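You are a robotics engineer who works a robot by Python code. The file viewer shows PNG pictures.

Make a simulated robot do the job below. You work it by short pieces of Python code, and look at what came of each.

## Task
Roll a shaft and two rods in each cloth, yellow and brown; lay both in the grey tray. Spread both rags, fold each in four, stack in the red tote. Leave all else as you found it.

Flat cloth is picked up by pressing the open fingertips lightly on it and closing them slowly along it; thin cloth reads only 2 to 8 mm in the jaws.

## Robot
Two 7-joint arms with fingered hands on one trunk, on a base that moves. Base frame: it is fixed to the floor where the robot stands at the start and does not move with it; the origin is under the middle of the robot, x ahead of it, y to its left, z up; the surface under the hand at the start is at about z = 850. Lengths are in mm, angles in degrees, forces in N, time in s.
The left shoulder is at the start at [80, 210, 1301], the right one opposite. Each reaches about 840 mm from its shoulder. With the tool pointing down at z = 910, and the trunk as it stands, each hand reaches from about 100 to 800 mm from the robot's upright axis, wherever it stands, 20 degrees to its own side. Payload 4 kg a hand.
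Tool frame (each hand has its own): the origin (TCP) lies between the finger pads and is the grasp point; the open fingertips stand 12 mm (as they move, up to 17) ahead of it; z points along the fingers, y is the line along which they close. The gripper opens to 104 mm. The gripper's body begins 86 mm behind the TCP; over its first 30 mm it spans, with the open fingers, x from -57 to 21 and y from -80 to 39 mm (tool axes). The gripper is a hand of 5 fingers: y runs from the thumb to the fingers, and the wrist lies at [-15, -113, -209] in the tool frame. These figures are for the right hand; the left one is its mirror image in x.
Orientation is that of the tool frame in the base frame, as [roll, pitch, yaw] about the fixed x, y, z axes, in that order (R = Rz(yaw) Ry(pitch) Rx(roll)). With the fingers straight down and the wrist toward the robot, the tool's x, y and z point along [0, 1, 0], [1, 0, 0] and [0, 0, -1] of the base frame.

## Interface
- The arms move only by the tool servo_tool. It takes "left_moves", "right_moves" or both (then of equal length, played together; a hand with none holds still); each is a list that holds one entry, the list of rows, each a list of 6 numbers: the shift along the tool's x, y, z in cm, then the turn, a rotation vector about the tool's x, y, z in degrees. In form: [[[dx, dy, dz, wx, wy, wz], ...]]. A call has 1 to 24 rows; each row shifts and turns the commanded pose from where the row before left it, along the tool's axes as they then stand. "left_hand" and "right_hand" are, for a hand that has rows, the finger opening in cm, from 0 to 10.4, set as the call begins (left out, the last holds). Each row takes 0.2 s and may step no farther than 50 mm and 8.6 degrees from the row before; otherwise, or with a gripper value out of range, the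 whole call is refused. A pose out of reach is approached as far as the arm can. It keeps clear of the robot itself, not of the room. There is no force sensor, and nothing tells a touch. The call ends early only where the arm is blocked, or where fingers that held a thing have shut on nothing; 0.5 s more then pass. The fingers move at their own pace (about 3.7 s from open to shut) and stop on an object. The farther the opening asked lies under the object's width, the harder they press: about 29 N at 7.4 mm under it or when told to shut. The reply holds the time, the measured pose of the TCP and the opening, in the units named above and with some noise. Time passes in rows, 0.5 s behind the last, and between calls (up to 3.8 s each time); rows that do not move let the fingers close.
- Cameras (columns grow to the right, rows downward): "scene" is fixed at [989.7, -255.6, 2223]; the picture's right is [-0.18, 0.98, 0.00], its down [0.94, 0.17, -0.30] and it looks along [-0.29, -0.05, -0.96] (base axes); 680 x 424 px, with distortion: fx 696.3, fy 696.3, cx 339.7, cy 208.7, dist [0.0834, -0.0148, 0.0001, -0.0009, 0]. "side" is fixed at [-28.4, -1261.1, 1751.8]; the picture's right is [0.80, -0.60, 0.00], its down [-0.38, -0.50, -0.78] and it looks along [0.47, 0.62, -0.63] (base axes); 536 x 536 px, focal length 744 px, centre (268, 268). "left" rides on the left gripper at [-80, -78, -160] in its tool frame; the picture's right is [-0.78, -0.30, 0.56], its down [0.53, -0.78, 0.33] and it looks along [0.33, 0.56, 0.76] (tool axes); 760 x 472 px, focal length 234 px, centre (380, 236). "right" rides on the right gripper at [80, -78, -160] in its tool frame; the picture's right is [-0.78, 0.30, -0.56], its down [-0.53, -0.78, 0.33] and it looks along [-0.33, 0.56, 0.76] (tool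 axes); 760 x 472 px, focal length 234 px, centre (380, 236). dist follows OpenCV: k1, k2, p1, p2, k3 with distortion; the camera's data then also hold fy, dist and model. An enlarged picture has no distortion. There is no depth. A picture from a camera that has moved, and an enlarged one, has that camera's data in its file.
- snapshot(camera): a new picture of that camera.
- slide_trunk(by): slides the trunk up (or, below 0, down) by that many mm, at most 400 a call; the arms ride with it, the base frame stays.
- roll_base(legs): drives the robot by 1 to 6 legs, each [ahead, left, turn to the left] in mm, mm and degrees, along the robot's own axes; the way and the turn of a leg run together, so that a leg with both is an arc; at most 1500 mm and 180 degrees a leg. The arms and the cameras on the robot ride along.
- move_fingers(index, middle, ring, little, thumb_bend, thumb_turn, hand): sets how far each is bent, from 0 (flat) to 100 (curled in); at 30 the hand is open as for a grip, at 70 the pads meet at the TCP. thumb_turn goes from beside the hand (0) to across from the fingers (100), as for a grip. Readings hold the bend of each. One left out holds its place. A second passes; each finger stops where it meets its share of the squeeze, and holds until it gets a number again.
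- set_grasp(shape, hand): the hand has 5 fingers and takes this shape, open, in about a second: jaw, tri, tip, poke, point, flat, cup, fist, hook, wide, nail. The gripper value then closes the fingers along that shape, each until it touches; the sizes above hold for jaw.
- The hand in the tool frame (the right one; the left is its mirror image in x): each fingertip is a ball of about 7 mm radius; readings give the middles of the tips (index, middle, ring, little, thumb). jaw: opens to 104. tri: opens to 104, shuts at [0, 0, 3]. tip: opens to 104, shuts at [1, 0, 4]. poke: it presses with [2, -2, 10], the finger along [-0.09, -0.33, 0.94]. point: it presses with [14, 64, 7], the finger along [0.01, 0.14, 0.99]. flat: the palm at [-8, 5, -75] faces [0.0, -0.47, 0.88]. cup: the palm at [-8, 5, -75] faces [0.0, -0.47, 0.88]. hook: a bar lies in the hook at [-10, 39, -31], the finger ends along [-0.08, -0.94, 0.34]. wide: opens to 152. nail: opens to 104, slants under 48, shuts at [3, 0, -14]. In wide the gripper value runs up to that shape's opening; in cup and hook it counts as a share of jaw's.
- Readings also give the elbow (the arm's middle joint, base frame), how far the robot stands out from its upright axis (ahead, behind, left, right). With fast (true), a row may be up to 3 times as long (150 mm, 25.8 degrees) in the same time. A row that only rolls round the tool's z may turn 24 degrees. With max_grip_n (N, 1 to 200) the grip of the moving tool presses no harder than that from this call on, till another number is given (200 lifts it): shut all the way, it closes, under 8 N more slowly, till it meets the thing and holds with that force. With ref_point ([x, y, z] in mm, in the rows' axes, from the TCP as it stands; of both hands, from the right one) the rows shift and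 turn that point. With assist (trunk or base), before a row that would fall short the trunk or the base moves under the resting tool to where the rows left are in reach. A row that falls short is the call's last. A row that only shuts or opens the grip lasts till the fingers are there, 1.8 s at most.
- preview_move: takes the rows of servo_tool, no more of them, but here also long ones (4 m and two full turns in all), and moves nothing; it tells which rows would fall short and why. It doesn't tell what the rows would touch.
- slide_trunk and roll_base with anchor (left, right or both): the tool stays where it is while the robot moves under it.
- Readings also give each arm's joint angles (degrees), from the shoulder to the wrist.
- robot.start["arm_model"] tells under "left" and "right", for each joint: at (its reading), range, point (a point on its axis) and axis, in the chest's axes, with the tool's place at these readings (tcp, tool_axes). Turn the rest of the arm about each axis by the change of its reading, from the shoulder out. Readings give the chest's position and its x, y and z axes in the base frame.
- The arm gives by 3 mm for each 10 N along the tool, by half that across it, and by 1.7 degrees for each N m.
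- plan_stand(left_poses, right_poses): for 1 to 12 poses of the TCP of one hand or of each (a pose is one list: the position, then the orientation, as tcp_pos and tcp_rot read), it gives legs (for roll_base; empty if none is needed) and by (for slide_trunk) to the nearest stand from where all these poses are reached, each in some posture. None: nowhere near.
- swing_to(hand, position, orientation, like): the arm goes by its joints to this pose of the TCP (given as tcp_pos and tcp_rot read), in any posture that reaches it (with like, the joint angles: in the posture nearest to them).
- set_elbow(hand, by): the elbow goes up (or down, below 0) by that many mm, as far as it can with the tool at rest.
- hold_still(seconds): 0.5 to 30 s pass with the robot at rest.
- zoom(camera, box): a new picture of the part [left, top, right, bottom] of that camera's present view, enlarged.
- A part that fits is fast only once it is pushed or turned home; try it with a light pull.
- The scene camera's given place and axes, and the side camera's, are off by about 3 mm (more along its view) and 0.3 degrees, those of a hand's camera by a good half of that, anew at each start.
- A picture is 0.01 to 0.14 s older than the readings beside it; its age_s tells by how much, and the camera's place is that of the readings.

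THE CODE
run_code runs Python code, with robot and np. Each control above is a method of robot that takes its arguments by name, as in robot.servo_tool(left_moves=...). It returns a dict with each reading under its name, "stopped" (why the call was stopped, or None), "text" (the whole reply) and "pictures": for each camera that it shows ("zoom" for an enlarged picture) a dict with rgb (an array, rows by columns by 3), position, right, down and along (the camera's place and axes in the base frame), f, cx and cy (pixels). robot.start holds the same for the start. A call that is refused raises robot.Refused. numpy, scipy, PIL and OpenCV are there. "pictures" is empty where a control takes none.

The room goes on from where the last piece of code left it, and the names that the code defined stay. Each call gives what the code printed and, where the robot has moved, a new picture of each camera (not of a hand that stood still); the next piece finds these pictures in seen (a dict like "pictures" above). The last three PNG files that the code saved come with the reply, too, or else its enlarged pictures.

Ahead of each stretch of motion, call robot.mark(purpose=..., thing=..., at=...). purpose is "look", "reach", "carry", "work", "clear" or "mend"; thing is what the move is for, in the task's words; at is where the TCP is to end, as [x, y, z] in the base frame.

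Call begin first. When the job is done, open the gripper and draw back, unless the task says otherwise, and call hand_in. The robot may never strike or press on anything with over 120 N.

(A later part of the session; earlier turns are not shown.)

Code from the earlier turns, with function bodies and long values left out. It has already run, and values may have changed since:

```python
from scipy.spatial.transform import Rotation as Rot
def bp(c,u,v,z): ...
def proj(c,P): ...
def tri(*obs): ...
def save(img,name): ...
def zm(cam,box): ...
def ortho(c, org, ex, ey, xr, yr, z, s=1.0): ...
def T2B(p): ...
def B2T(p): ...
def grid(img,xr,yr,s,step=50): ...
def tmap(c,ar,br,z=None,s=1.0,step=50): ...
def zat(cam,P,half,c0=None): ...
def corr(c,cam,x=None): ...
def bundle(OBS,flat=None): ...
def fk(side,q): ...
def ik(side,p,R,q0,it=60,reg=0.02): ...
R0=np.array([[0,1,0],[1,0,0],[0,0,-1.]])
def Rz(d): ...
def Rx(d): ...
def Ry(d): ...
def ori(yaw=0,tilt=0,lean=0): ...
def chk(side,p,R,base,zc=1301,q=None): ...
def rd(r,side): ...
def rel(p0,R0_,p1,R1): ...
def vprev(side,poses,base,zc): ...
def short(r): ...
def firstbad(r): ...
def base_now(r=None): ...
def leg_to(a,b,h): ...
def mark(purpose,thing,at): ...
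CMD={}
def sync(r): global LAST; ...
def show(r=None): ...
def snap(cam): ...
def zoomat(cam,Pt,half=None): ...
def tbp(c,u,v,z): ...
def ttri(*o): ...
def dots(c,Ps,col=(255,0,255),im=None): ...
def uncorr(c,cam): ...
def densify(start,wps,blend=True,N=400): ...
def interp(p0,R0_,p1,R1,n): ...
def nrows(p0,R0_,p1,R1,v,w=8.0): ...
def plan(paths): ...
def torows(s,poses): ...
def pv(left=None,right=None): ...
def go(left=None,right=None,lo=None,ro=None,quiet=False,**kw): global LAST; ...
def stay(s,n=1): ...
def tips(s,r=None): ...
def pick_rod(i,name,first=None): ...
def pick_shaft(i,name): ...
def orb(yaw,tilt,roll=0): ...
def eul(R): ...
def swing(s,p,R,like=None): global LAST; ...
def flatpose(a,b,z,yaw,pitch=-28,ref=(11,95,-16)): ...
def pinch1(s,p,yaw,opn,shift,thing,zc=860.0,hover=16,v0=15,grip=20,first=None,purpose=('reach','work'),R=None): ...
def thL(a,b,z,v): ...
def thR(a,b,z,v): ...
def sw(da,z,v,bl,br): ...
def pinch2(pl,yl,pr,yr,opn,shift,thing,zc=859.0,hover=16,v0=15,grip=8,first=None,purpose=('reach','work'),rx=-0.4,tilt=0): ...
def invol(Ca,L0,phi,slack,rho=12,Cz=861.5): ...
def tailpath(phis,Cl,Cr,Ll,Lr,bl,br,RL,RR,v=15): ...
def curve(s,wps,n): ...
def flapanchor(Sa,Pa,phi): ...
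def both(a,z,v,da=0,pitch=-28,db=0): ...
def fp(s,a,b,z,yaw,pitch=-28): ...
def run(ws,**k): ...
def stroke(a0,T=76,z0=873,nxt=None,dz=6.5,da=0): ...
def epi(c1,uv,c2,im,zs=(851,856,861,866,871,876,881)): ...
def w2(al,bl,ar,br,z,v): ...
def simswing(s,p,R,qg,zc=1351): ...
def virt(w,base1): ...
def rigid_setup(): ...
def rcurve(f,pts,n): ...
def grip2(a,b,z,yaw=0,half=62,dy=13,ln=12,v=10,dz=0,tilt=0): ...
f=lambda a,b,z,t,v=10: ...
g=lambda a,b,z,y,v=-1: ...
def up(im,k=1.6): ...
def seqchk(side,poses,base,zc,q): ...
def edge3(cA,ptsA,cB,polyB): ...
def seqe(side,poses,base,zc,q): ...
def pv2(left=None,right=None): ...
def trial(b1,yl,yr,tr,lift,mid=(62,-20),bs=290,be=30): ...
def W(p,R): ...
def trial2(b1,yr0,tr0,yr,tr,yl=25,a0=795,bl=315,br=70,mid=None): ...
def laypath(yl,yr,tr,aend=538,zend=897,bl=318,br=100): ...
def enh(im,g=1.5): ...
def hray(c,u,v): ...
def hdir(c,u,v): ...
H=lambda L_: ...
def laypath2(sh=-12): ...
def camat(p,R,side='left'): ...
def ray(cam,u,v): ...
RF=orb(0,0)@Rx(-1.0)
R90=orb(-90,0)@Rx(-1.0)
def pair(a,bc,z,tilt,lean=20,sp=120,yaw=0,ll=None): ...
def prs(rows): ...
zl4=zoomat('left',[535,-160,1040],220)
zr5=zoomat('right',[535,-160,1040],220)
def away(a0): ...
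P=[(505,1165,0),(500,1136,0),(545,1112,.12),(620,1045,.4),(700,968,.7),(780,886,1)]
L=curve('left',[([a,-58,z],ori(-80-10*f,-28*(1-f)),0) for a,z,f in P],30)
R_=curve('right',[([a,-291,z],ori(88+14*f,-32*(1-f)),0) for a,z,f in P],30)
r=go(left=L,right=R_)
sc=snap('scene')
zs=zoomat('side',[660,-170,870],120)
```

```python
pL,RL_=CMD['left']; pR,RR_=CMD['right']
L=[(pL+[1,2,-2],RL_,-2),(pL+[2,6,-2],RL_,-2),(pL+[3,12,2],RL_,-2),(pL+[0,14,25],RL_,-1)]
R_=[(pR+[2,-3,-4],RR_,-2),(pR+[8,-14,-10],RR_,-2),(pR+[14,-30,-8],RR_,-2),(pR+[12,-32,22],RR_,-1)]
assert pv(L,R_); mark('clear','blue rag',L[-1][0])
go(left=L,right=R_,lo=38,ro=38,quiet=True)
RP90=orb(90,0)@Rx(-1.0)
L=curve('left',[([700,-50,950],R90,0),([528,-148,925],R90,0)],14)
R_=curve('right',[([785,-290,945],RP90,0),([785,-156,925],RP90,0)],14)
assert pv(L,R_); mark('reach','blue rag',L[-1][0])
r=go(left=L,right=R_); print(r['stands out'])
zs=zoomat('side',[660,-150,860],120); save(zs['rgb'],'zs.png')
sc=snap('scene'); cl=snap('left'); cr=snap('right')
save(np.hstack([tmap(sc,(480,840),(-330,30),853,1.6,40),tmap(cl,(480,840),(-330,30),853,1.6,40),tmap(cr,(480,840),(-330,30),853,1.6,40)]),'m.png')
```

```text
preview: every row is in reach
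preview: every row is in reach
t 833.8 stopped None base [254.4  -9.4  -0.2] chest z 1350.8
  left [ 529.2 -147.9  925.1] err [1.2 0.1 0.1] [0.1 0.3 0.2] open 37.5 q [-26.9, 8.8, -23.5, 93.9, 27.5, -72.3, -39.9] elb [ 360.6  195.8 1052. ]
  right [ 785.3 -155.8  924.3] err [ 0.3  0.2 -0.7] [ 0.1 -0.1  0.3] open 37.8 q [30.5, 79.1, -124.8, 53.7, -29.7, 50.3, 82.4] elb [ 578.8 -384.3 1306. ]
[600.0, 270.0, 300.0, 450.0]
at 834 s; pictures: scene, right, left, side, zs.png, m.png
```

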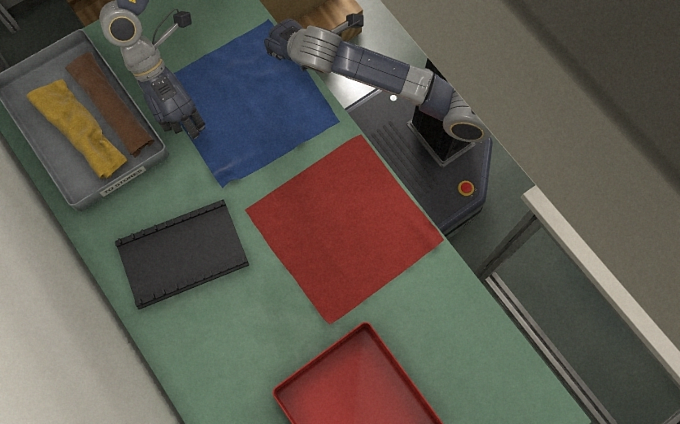

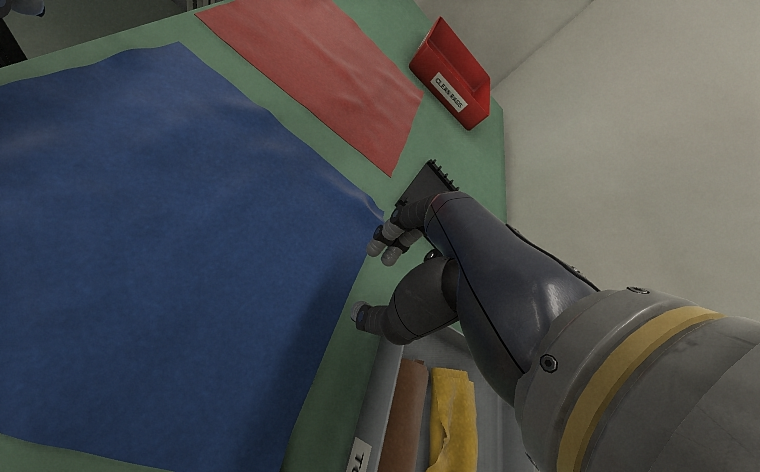

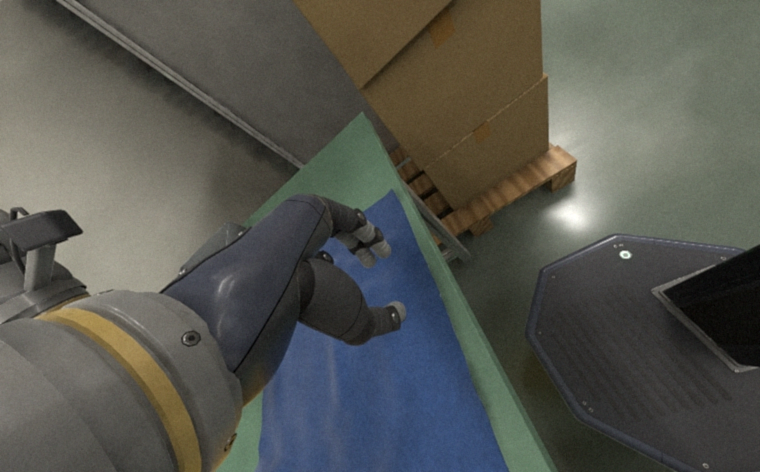

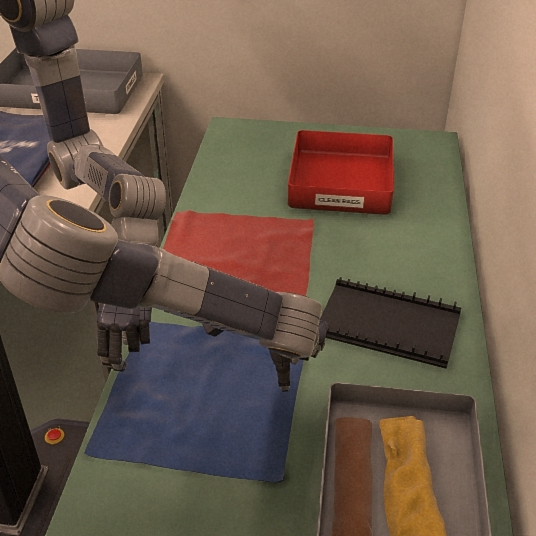

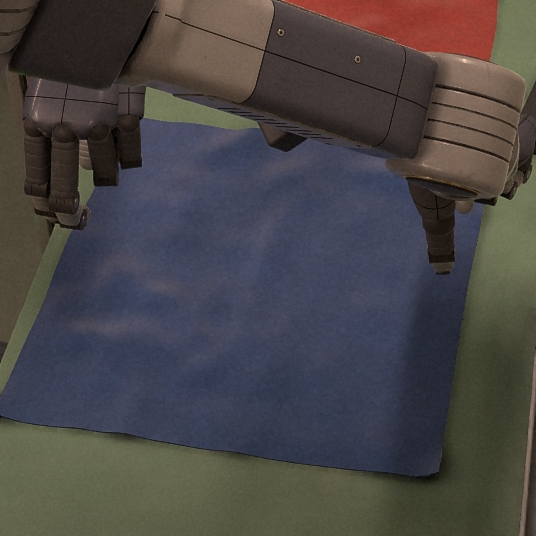

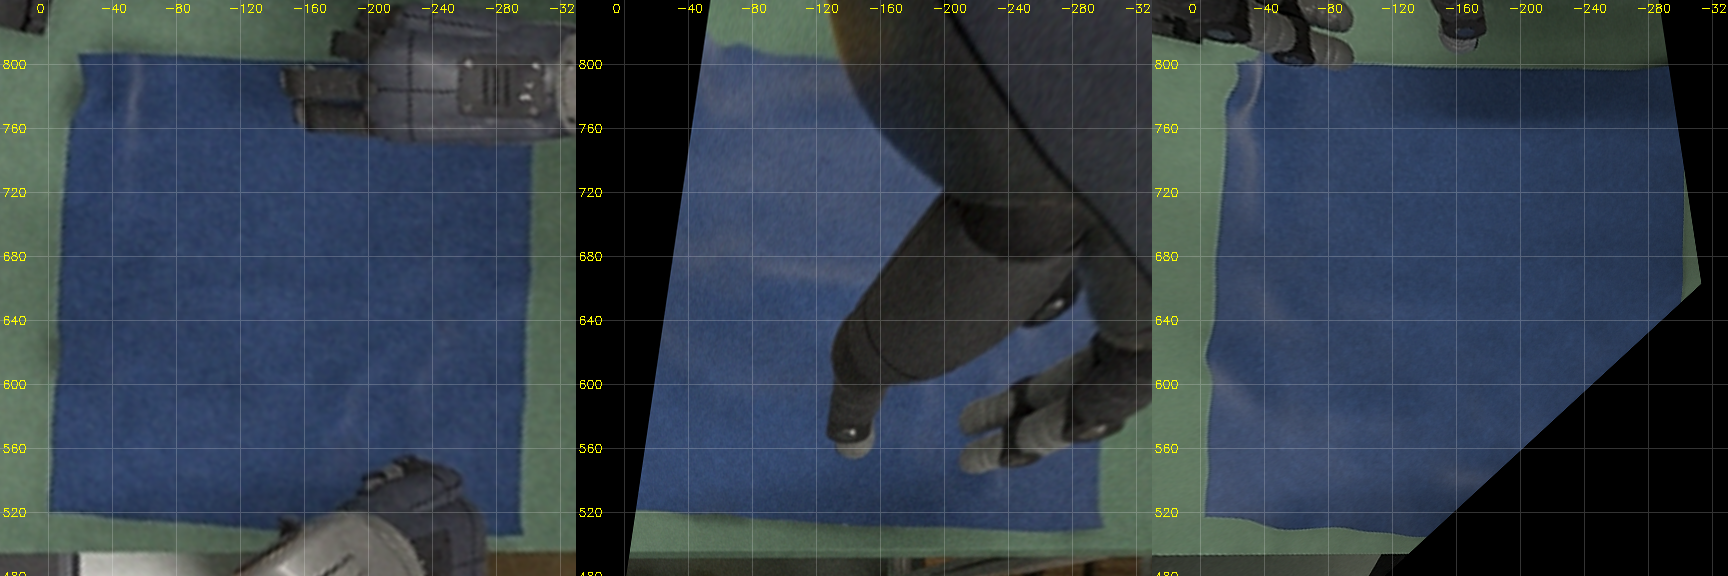

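```python
show()
```

```text
t 833.8 stopped None base [254.4  -9.4  -0.2] chest z 1350.8
  left [ 529.2 -147.9  925.1] err [1.2 0.1 0.1] [0.1 0.3 0.2] open 37.5 q [-26.9, 8.8, -23.5, 93.9, 27.5, -72.3, -39.9] elb [ 360.6  195.8 1052. ]
  right [ 785.3 -155.8  924.3] err [ 0.3  0.2 -0.7] [ 0.1 -0.1  0.3] open 37.8 q [30.5, 79.1, -124.8, 53.7, -29.7, 50.3, 82.4] elb [ 578.8 -384.3 1306. ]
at 834 s; pictures: none, as the robot has not moved
```

```python
c=snap('scene'); save(up(c['rgb'],2) if 'up' in globals() else c['rgb'],'s.png')
c2=snap('side'); save(up(c2['rgb'],2),'d.png')
cz=zoomat('scene',[650,-50,850],170)
save(tmap(cz,(470,900),(-350,380),851,1.5),'m.png')
print(R90,RP90,RF,R0)
```

```text
[[ 1.  0.  0.]
 [ 0. -1. -0.]
 [ 0.  0. -1.]] [[-1.  0.  0.]
 [ 0.  1.  0.]
 [ 0.  0. -1.]] [[ 0.  1.  0.]
 [ 1.  0.  0.]
 [ 0.  0. -1.]] [[ 0.  1.  0.]
 [ 1.  0.  0.]
 [ 0.  0. -1.]]
at 834 s; pictures: s.png, d.png, m.png
```

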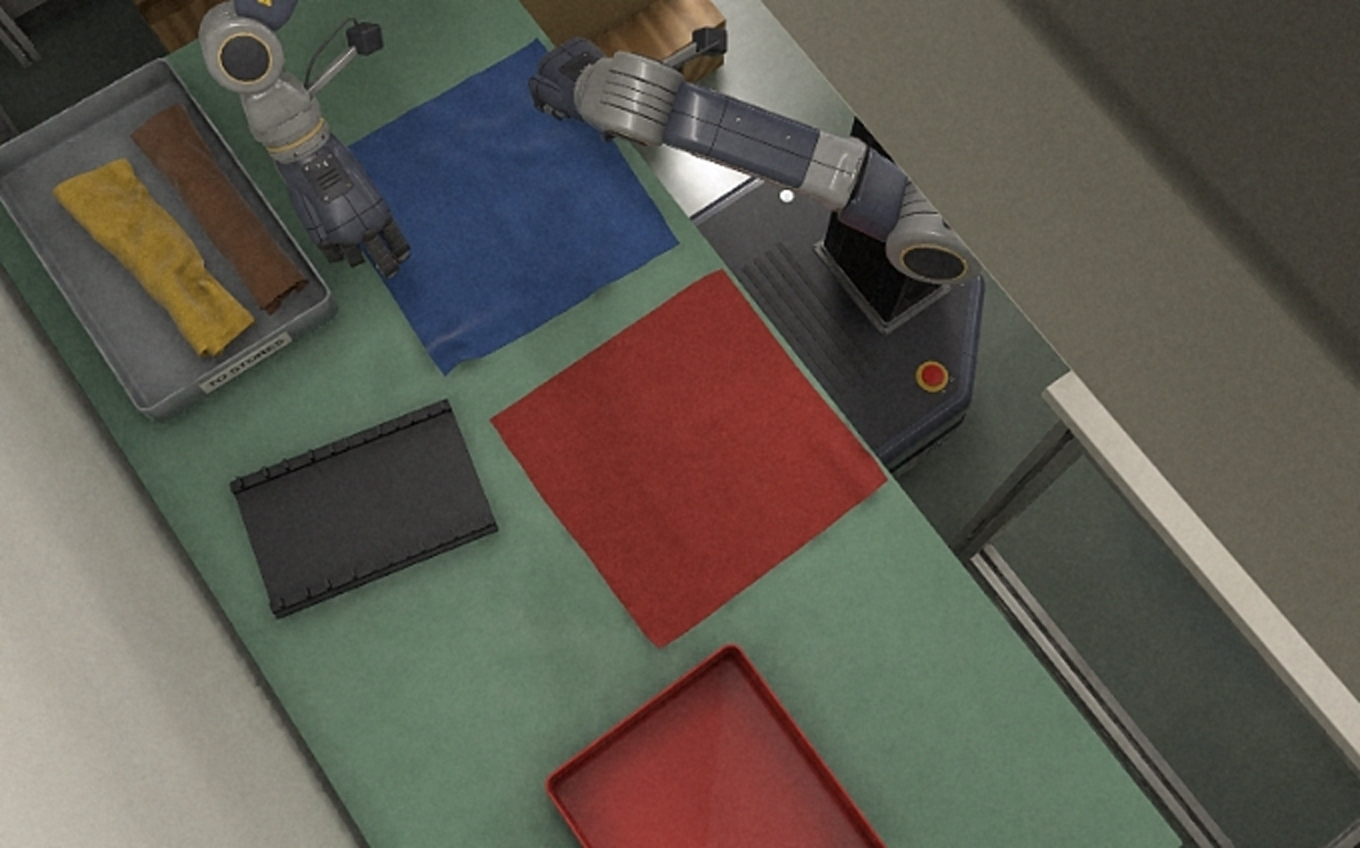

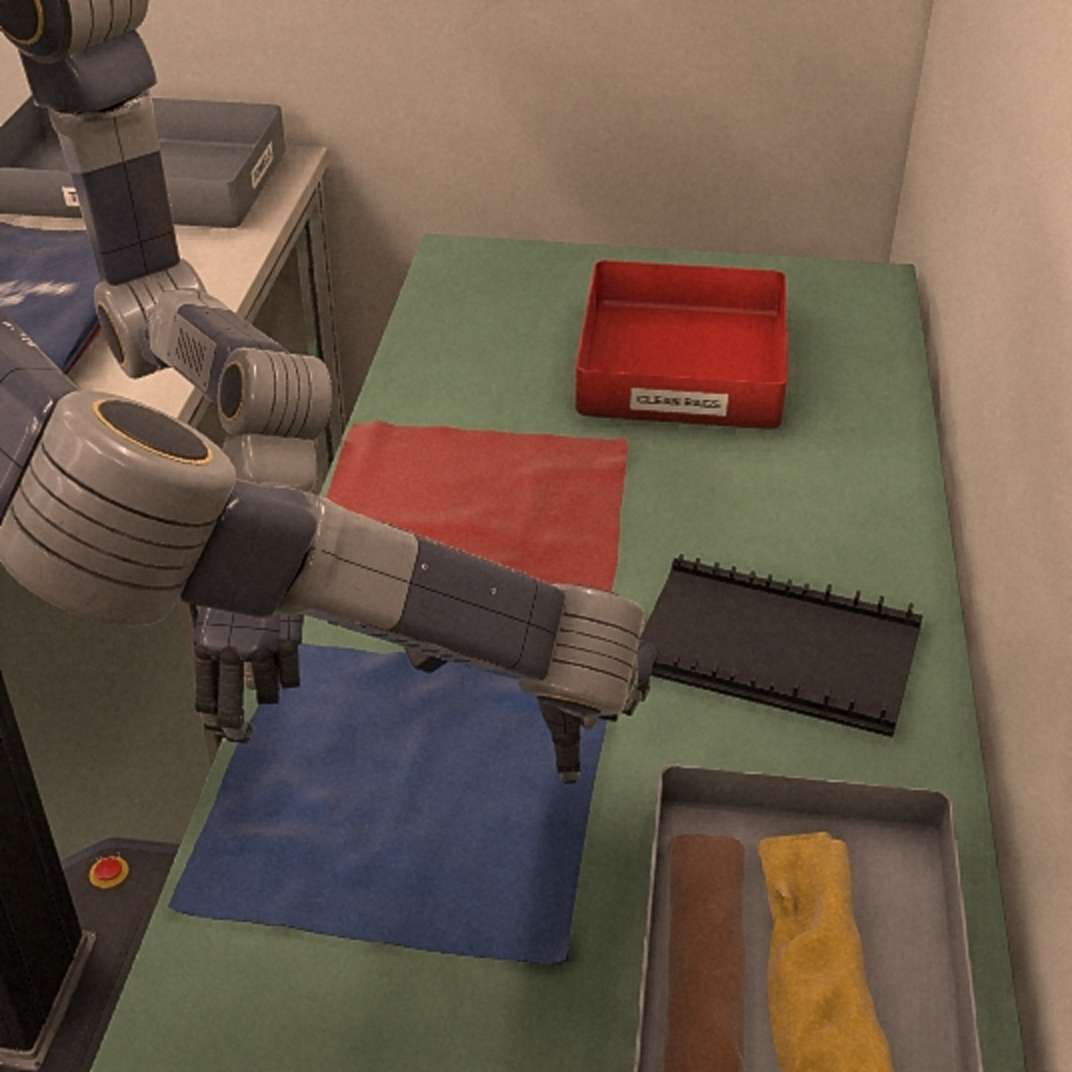

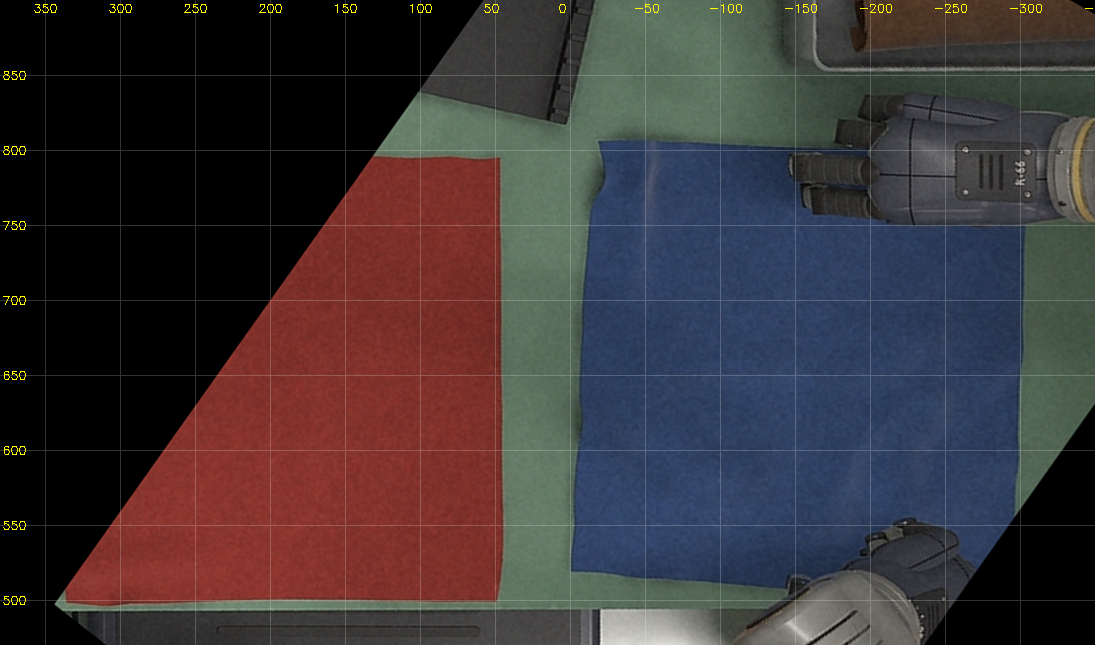

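```python
pl=np.array([526,-149,859.4]); pr=np.array([784,-157,859.6])
print(pv([W(pl,R90),W(pl+[0,0,150],R90)],[W(pr,RP90),W(pr+[0,0,150],RP90)]))
mark('reach','blue rag',pl)
go(left=[(pl+[0,0,14],R90,26),(pl+[0,0,4],R90,10),(pl,R90,4)],right=[(pr+[0,0,14],RP90,26),(pr+[0,0,4],RP90,10),(pr,RP90,4)])
print(tips('left'));print(tips('right'))
go(left=[(pl,R90,-7),(pl+[0,0,1],R90,-2)],right=[(pr,RP90,-7),(pr+[0,0,1],RP90,-2)],lo=0,ro=0,max_grip_n=11)
print(tips('left'));print(tips('right'))
a=zoomat('left',pl,110); b=zoomat('right',pr,110)
save(np.hstack([enh(a['rgb'],1.5),enh(b['rgb'],1.5)]),'h.png')
```

```text
preview: every row is in reach
True
t 834.9 stopped None base [254.4  -9.4  -0.2] chest z 1351.2
  left [ 526.5 -148.4  863.1] err [0.5 0.6 3.7] [ 0.  -0.2  0.2] open 38.1 q [-26.9, 6.4, -23.7, 84.1, 28.7, -61.3, -46.0] elb [ 349.3  201.6 1051. ]
  right [ 784.3 -156.8  862.5] err [0.3 0.2 2.9] [-0.1 -0.2  0.2] open 38.4 q [26.5, 69.4, -123.8, 41.4, -29.9, 51.4, 75.7] elb [ 578.4 -361.  1256. ]
[[ 517.8 -174.4  859.7]
 [ 535.9 -174.   859.3]
 [ 551.7 -141.   919.2]
 [ 563.  -138.9  925.3]
 [ 525.9 -120.7  860.3]]
[[ 775.4 -130.6  859.2]
 [ 792.9 -130.4  859.1]
 [ 809.5 -164.   916.4]
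 [ 819.8 -166.4  925.1]
 [ 785.2 -184.7  859.4]]
t 838.7 stopped None base [254.4  -9.4  -0.2] chest z 1350.8
  left [ 527.3 -148.7  861.7] err [1.3 0.3 1.3] [-0.1 -0.   0.2] open 0.0 q [-26.8, 6.3, -23.7, 83.9, 29.0, -61.1, -46.3] elb [ 349.3  201.6 1051. ]
  right [ 784.6 -156.8  861.3] err [0.6 0.2 0.7] [ 0.1 -0.1  0.3] open 0.0 q [26.6, 69.3, -123.7, 41.3, -29.9, 51.5, 75.6] elb [ 578.4 -361.  1255. ]
[[ 518.3 -149.7  858.5]
 [ 536.2 -145.4  859.3]
 [ 552.1 -142.6  926.5]
 [ 564.2 -141.4  931.4]
 [ 526.4 -142.3  860.5]]
[[ 774.7 -156.4  857.2]
 [ 794.6 -154.5  857.6]
 [ 810.3 -162.7  928. ]
 [ 821.8 -164.1  932.4]
 [ 785.4 -160.2  859.7]]
at 839 s; pictures: scene, right, left, side, h.png
```

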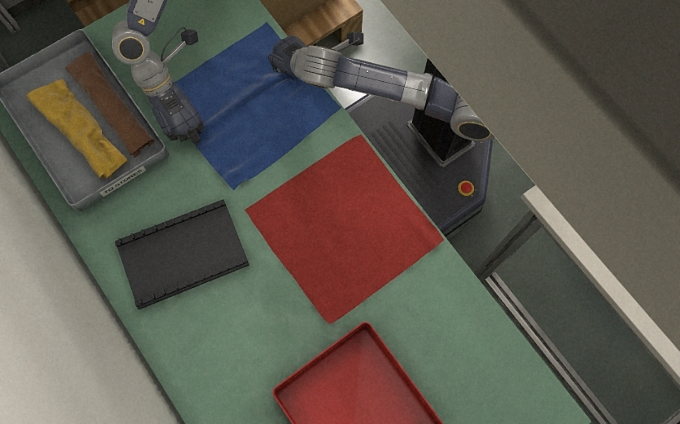

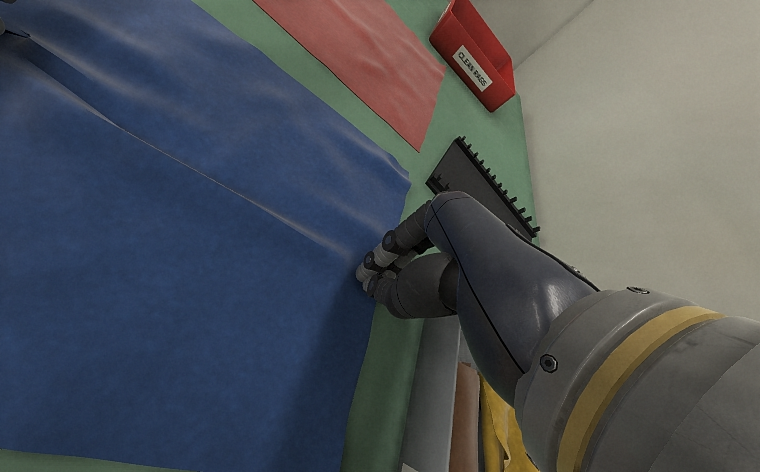

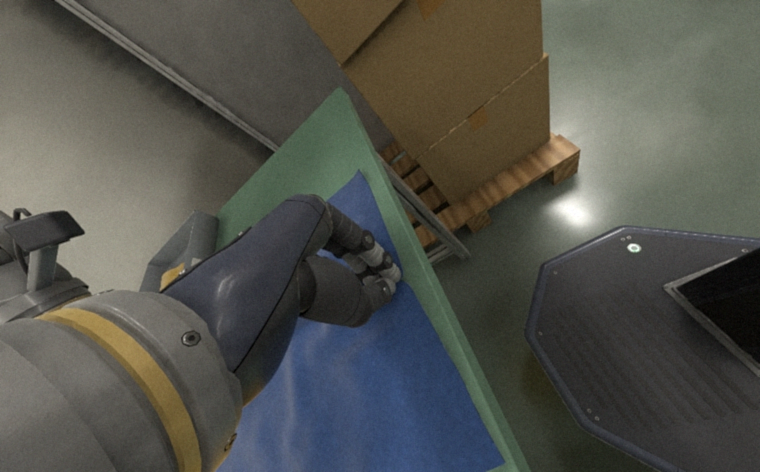

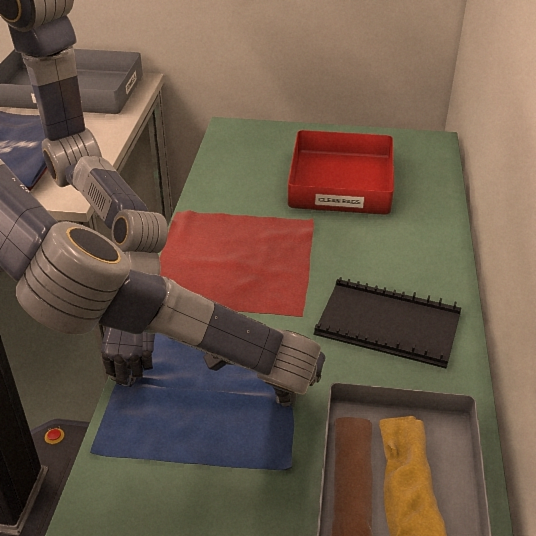

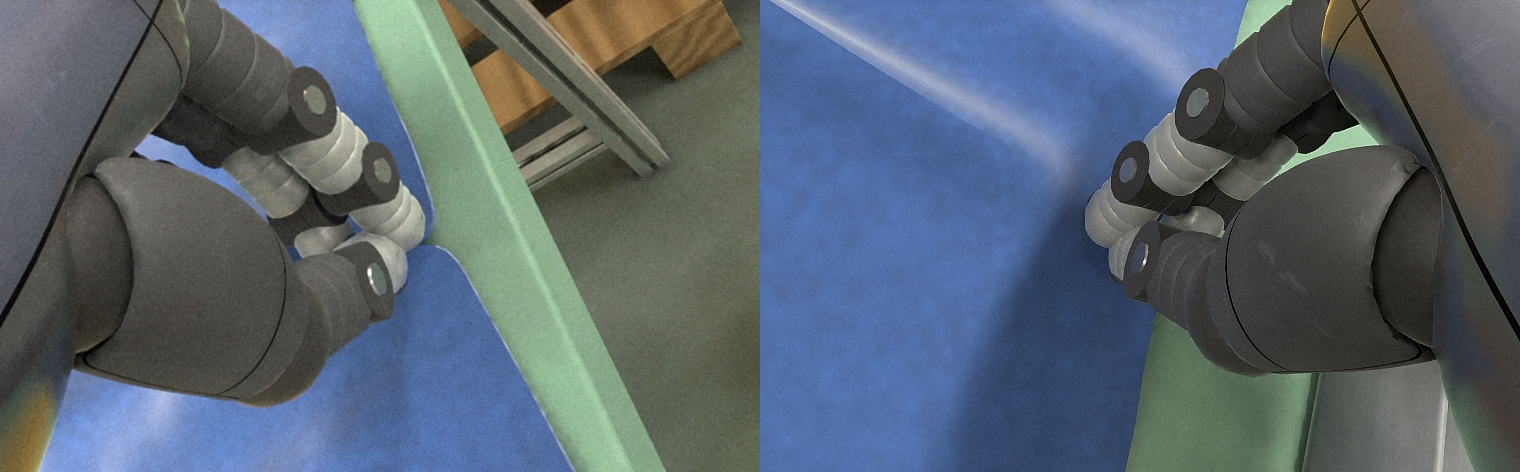

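```python
mark('work','blue rag',[526,-149,1010])
go(left=[(pl+[0,0,15],R90,7),(pl+[0,0,60],R90,15),(pl+[0,0,135],R90,19),(pl+[0,0,151],R90,8)],right=[(pr+[0,0,15],RP90,7),(pr+[0,0,60],RP90,15),(pr+[0,0,135],RP90,19),(pr+[0,0,151],RP90,8)])
a=zoomat('side',[650,-150,930],110); save(enh(a['rgb'],1.4),'d.png')
b=zoomat('scene',[650,-150,900],110); save(enh(b['rgb'],1.4),'s.png')
```

```text
t 841.4 stopped None base [254.4  -9.4  -0.2] chest z 1350.8
  left [ 526.5 -148.6 1010.2] err [ 0.5  0.4 -0.2] [ 0.  -0.   0.2] open 0.0 q [-27.9, 15.8, -23.8, 104.3, 28.0, -86.2, -30.6] elb [ 392.9  178.4 1057. ]
  right [ 784.2 -156.8 1009.9] err [ 0.2  0.2 -0.7] [0.1 0.  0.2] open 0.0 q [34.3, 91.0, -122.6, 64.4, -29.1, 52.5, 89.9] elb [ 569.3 -401.8 1367. ]
at 841 s; pictures: scene, right, left, side, d.png, s.png
```

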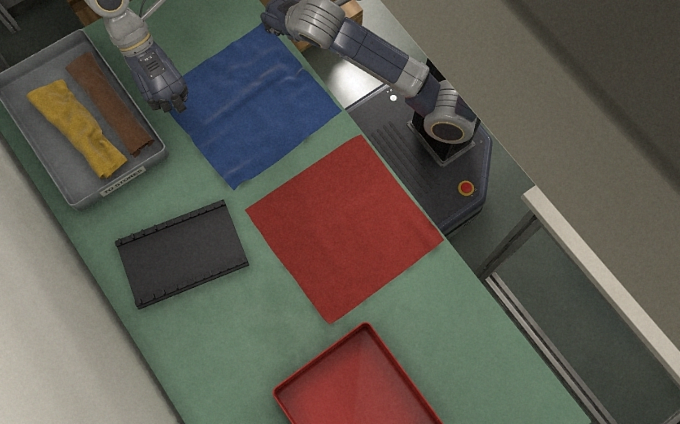

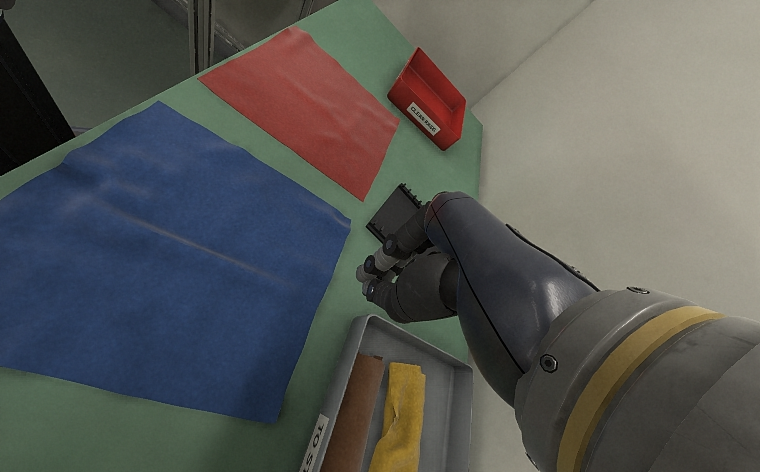

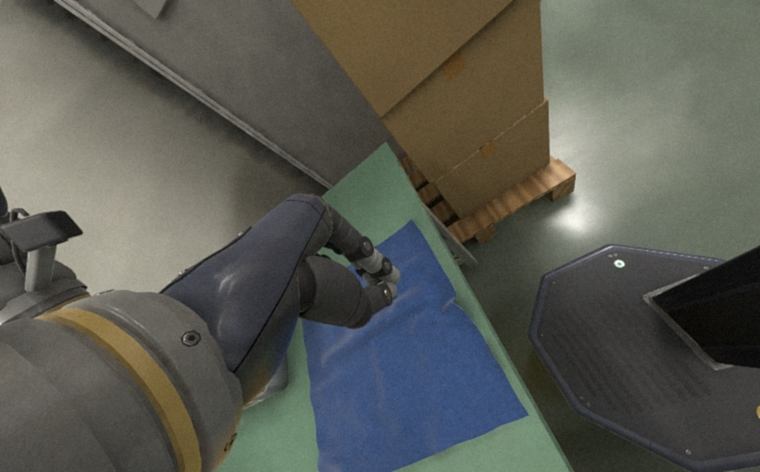

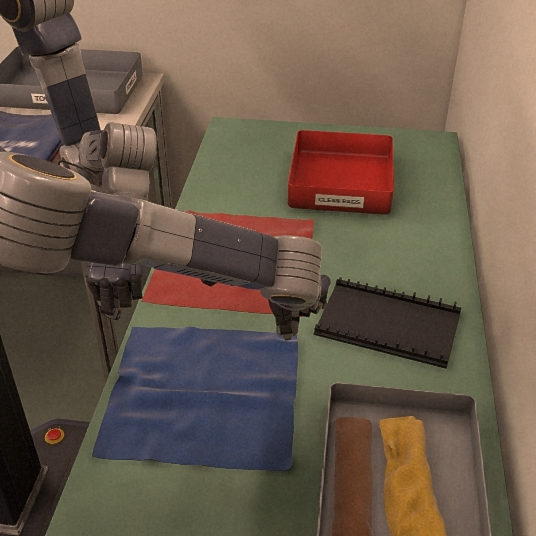

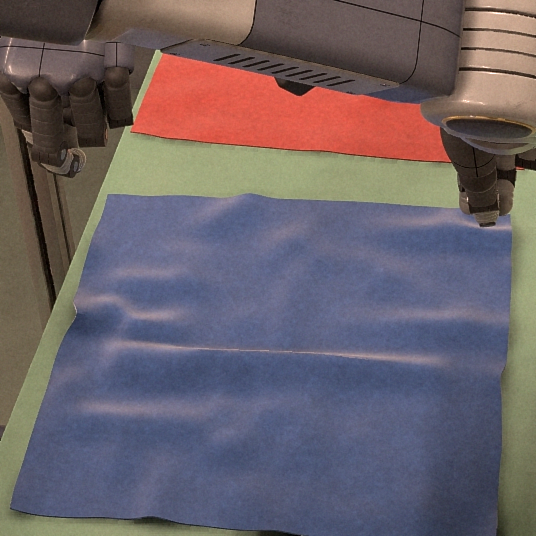

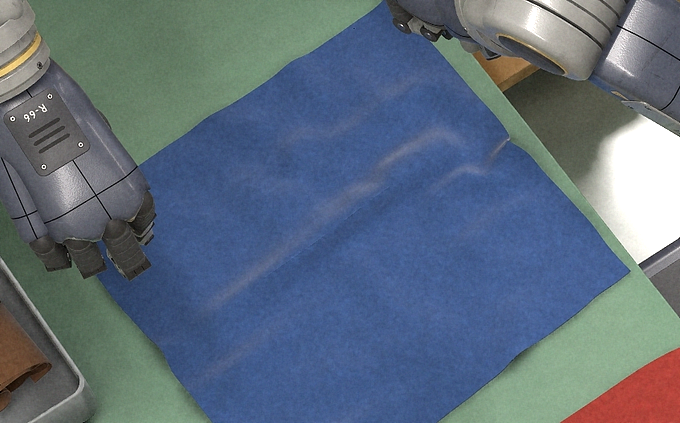

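```python
import types,linecache
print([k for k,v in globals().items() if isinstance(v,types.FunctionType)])
cz=zoomat('scene',[650,-150,850],125)
save(enh(tmap(cz,(480,830),(-330,30),851,2.6),1.5),'m.png')
cs=zoomat('side',[650,-150,850],130)
save(enh(tmap(cs,(480,830),(-330,30),851,2.6),1.4),'m2.png')
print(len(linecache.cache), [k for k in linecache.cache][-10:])
```

```text
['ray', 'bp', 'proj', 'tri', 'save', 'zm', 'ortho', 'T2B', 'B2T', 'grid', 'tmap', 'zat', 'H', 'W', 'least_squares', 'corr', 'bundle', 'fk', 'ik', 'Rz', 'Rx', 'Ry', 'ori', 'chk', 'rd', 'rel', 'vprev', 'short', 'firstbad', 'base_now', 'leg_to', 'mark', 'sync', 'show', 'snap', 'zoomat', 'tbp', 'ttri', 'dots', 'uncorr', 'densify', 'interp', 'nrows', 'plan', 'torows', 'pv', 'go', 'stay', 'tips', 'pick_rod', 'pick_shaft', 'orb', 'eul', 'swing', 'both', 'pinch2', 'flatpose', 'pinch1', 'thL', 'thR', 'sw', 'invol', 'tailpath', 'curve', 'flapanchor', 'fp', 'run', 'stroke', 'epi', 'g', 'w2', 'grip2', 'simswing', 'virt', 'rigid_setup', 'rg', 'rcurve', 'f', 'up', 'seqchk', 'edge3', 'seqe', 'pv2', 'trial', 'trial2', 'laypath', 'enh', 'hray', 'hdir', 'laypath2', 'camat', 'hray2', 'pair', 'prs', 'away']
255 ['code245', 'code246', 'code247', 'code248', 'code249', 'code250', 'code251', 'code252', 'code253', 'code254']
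at 841 s; pictures: m.png, m2.png
```

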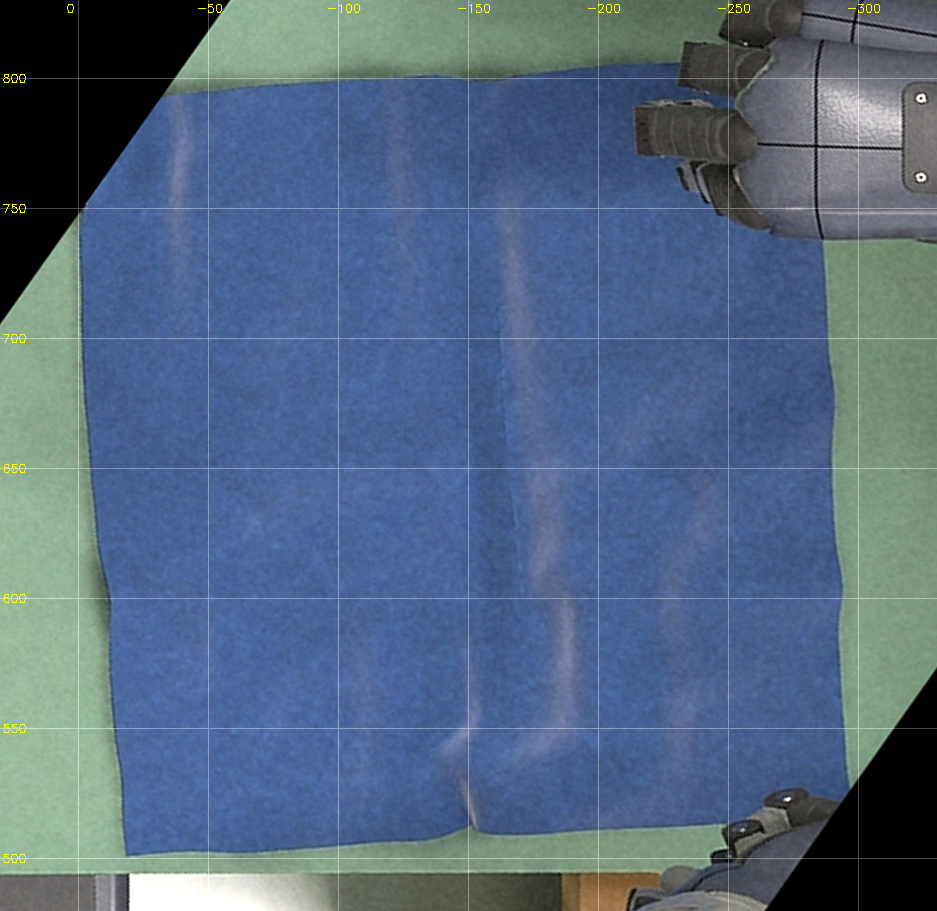

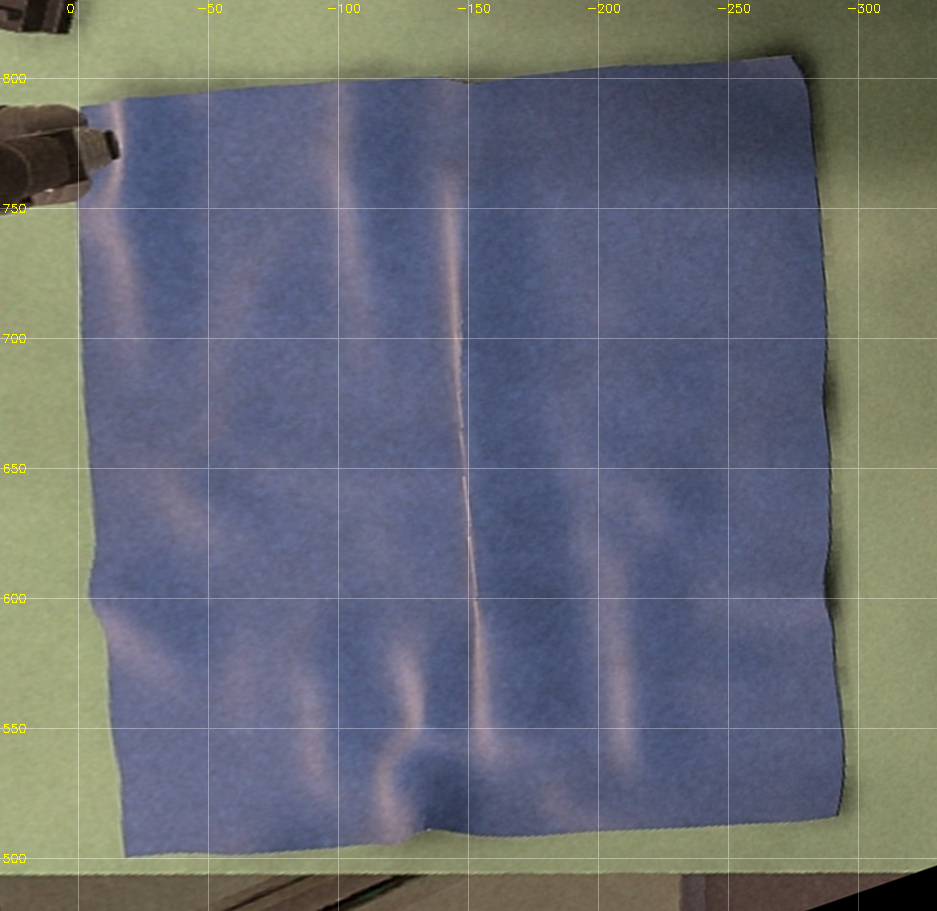

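```python
keys=[k for k in linecache.cache if k.startswith('code')]
keys.sort(key=lambda k:int(k[4:]))
src={k:''.join(linecache.cache[k][2]) for k in keys}
for k in keys[150:]:
    s=src[k]
    if ('lo=0' in s or 'ro=0' in s) and 'go(' in s:
        print('#####',k); print(s[:1500])
```

```text
##### code175
mark('work','red rag',PL)
G2=G+[0,0.5,4]; PL2=PL+[0,0,0.8]
go(left=[(PL2,RLp,-6),(PL2,RLp,-2)],right=[(G2,RRp,-6),(G2,RRp,-2)],lo=0,ro=0,max_grip_n=15)
print(tips('left')[[0,1,4]],tips('right')[[0,1,4]])
zr=zoomat('right',G2,60); zl=zoomat('left',[807,285,862],70)
save(zr['rgb'],'zr.png'); save(zl['rgb'],'zl.png')
##### code202
T0=Th.copy(); L=[]
for dz,hg,dn in [(6,22,0.5),(11,19,1),(13.5,16,1.5),(14.5,13,1.5),(15,10,1.5),(15,8,1.5),(15,8,1.5)]:
    L.append((T0+dn*nn+[0,0,dz]+hg*yC-3.1*zC,RC,-1))
PB=np.array([637.3,453,861.0])
R_=[(PB+[0,0,z],RBp,-1) for z in (22,18,14,10,6,2.5,0)]
assert pv(L,R_)
mark('work','blue rag',L[-1][0])
go(left=L,right=R_,lo=0,max_grip_n=9)
print(tips('left')[[0,1,4]],tips('right')[[0,1,4]])
zl4=zoomat('left',CMD['left'][0],70); zr4=zoomat('right',[632,450,865],70)
save(enh(zl4['rgb'],1.3),'zl4.png'); save(enh(zr4['rgb']),'zr4.png')
##### code203
mark('work','blue rag',PB)
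PB2=PB+[0.5,2,0.6]
go(right=[(PB2,RBp,-5),(PB2,RBp,-2)],ro=0,max_grip_n=12)
print(tips('right')[[0,1,4]])
zr4=zoomat('right',PB2,70); save(enh(zr4['rgb']),'zr4.png')
L=[(CMD['left'][0]+[0,-2,10],RC,-2),([640,622,960],ori(-43,-40),-4)]
R_=[(PB2+[0,0,12],RBp,-2),([640,432,930],ori(88,-5),-4)]
assert pv(L,R_)
go(left=L,right=R_)
zl4=zoomat('left',CMD['left'][0],120); zr5=zoomat('right',CMD['right'][0],100)
save(enh(zl4['rgb'],1.3),'zl4.png'); save(enh(zr5['rgb']),'zr5.png')
##### code221
pl=np.array([650.8,-38.0,859.4]); pr=np.array([652,-298.0,859.4])
mark('reach','blue rag',pl)
Lw=[(pl+[0,0,16],RF,-3),(pl+[0,0,5],RF,-2),(pl,RF,-2)]; Rw=[(pr+[0,0,16],RF,-3),(pr+[0,0,5],RF,-2),(pr,RF,-2)]
assert pv(Lw,Rw); go(left=Lw,right=Rw)
print(tips('left')[[0,1,4]],tips('right')[[0,1,4]])
mark('work','blue rag',pl)
go(left=[(pl+[0,0,.8],RF,-7),(pl+[0,0,.8],RF,-2)],right=[(pr+[0,0,.8],RF,-7),(pr+[0,0,.8],RF,-2)],lo=0,ro=0,max_grip_n=11)
print(tips('left')[[0,1,4]],tips('right')[[0,1,4]])
zl4=zoomat('left',pl,80); zr5=zoomat('right',pr,80)
save(enh(zl4['rgb'],1.4),'zl4.png'); save(enh(zr5['rgb'],1.7),'zr5.png')
sc=snap('scene'); save(tmap(sc,(480,880),(-360,80),853,2,50),'m.png')
##### code226
pc=np.array([682.5,-168.3,860.2])
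mark('reach','blue rag',pc)
Lw=[(pc+[0,0,18],R90,-3),(pc+[0,0,6],R90,-2),(pc,R90,-2)]
assert pv(Lw); go(left=Lw); print(tips('left')[[0,1,4]])
mark('work','blue rag',pc)
go(left=[(pc+[0,0,.8],R90,-8),(pc+[0,0,.8],R90,-2)],lo=0,max_grip_n=14)
print(tips('left')[[0,1,4]])
zl4=zoomat('left',pc+[-20,0,0],130); zr5=zoomat('right',pc,130); zs=zoomat('side',[680,-170,860],100)
save(enh(zl4['rgb'],1.4),'zl4.png'); save(enh(zr5['rgb'],1.7),'zr5.png'); save(enh(zs['rgb'],1.4),'zs.png')
##### code239
RK=orb(0,0)@Rx(-1.0); pk=np.array([639.5,-21.0,859.8])
Rw=[(pk+[0,0,16],RK,-3),(pk+[0,0,5],RK,-2),(pk,RK,-2)]
assert pv(right=Rw); mark('mend','blue rag',pk)
go(right=Rw,ro=26); print(tips('right')[[0,1,4]])
go(right=[(pk+[1.5,0,.8],RK,-5),(pk+[1.5,0,.8],RK,-2)],ro=0,max_grip_n=12,quiet=True); print(tips('right')[[0,1,4]])
go(right=[(pk+[1.5,-1,12],RK,-2),(pk+[2,-14,52],orb(8,0),-3)])
zr6=zoomat('right',CMD['right'][0],100); zl6=zoomat('left',[635,-40,875],70); zs=zoomat('side',[620,-60,880],60)
save(enh(zr6['rgb'],1.6),'zr6.png'); save(enh(zl6['rgb'],1.5),'zl6.png'); save(enh(zs['rgb'],1.4),'zs.png')
##### code242
go(right=[(po,RK,-1),(pc,RK,-6),(pc,RK,-2)],ro=0,max_grip_n=12,quiet=True); print(tips('right')[[0,1,4]])
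go(right=[(pc+[0,-1,12],RK,-2),(pc+[0,-14,48],orb(48,0),-3)])
zr6=zoomat('right',CMD['right'][0],90); zl6=zoomat('left',[645,-35,885],60); zs=zoomat('side',[620,-60,880],60)
save(enh(zr6['rgb'],1.6),'zr6.png'); save(enh(zl6['rgb'],1.5),'zl6.png'); save(enh(zs['rgb'],1.4),'zs.png')
##### code244
pk=np.array([657.0,-70.5,859.3])
Lw=[(pk+[0,4,16],R90,-3),(pk+[0,0,5],R90,-2),(pk,R90,-2)]
assert pv(Lw); mark('mend','blue rag',pk)
go(left=Lw); print(tips('left')[[0,1,4]])
go(left=[(pk+[0,-2,.6],R90,-7),(pk+[0,-2,.6],R90,-2)],lo=0,max_grip_n=12,quiet=True); print(tips('left')[[0,1,4]])
go(left=[(pk+[1,0,12],R90,-2),(pk+[8,14,55],orb(-88,0),-3)])
zl6=zoomat('left',CMD['left'][0],100); zs=zoomat('side',[630,-90,890],70)
save(enh(zl6['rgb'],1.5),'zl6.png'); save(enh(zs['rgb'],1.4),'zs.png')
##### code252
pl=np.array([526,-149,859.4]); pr=np.array([784,-157,859.6])
print(pv([W(pl,R90),W(pl+[0,0,150],R90)],[W(pr,RP90),W(pr+[0,0,150],RP90)]))
mark('reach','blue rag',pl)
go(left=[(pl+[0,0,14],R90,26),(pl+[0,0,4],R90,10),(pl,R90,4)],right=[(pr+[0,0,14],RP90,26),(pr+[0,0,4],RP90,10),(pr,RP90,4)])
print(tips('left'));print(tips('right'))
go(left=[(pl,R90,-7),(pl+[0,0,1],R90,-2)],right=[(pr,RP90,-7),(pr+[0,0,1],RP90,-2)],lo=0,ro=0,max_grip_n=11)
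print(tips('left'));print(tips('right'))
a=zoomat('left',pl,110); b=zoomat('right',pr,110)
save(np.hstack([enh(a['rgb'],1.5),enh(b['rgb'],1.5)]),'h.png')

##### code255
keys=[k for k in linecache.cache if k.startswith('code')]
keys.sort(key=lambda k:int(k[4:]))
src={k:''.join(linecache.cache[k][2]) for k in keys}
for k in keys[150:]:
    s=src[k]
    if ('lo=0' in s or 'ro=0' in s) and 'go(' in s:
        print('#####',k); print(s[:1500])
at 841 s; pictures: none, as the robot has not moved
```

```python
print(np.round(Rot.from_matrix(orb(-90,0).T@R90).as_rotvec(degrees=True),2),np.round(Rot.from_matrix(orb(90,0).T@RP90).as_rotvec(degrees=True),2))
RL1=orb(-86.5,0)@Rx(0.0); RR1=orb(93.5,0)@Rx(0.0)
pl=np.array([528.5,-156,859.6]); pr=np.array([780,-138,859.6])
L=curve('left',[(pl+[0,0,40],RL1,0),(pl+[0,0,14],RL1,0)],9)+[(pl+[0,0,5],RL1,-2),(pl,RL1,-2)]
R_=curve('right',[(pr+[0,0,40],RR1,0),(pr+[0,0,14],RR1,0)],9)+[(pr+[0,0,5],RR1,-2),(pr,RR1,-2)]
assert pv(L,R_); mark('mend','blue rag',pl)
go(left=L,right=R_,lo=54,ro=54)
print(tips('left')[[0,1,4]],tips('right')[[0,1,4]])
a=zoomat('left',pl,110); b=zoomat('right',pr,110)
save(np.hstack([enh(a['rgb'],1.5),enh(b['rgb'],1.5)]),'h.png')
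```

```text
[-1.  0.  0.] [-1.  0.  0.]
preview: every row is in reach
t 844.4 stopped None base [254.4  -9.4  -0.2] chest z 1351.1
  left [ 529.3 -156.1  862.3] err [ 0.8 -0.1  2.7] [-0.4  0.2  0.1] open 53.4 q [-28.0, 7.4, -24.7, 83.2, 26.2, -59.7, -40.1] elb [ 354.9  198.7 1051. ]
  right [ 780.5 -137.5  861.5] err [0.5 0.5 1.9] [ 0.1 -0.1 -0.3] open 54.3 q [23.9, 69.4, -123.4, 41.7, -31.6, 51.3, 76.7] elb [ 584.9 -350.4 1256. ]
[[ 521.7 -189.4  858.7]
 [ 539.1 -189.   858.7]
 [ 527.1 -120.9  858.7]] [[ 770.4 -104.   857. ]
 [ 787.5 -102.9  858. ]
 [ 784.  -172.5  858.6]]
at 844 s; pictures: scene, right, left, side, h.png
```

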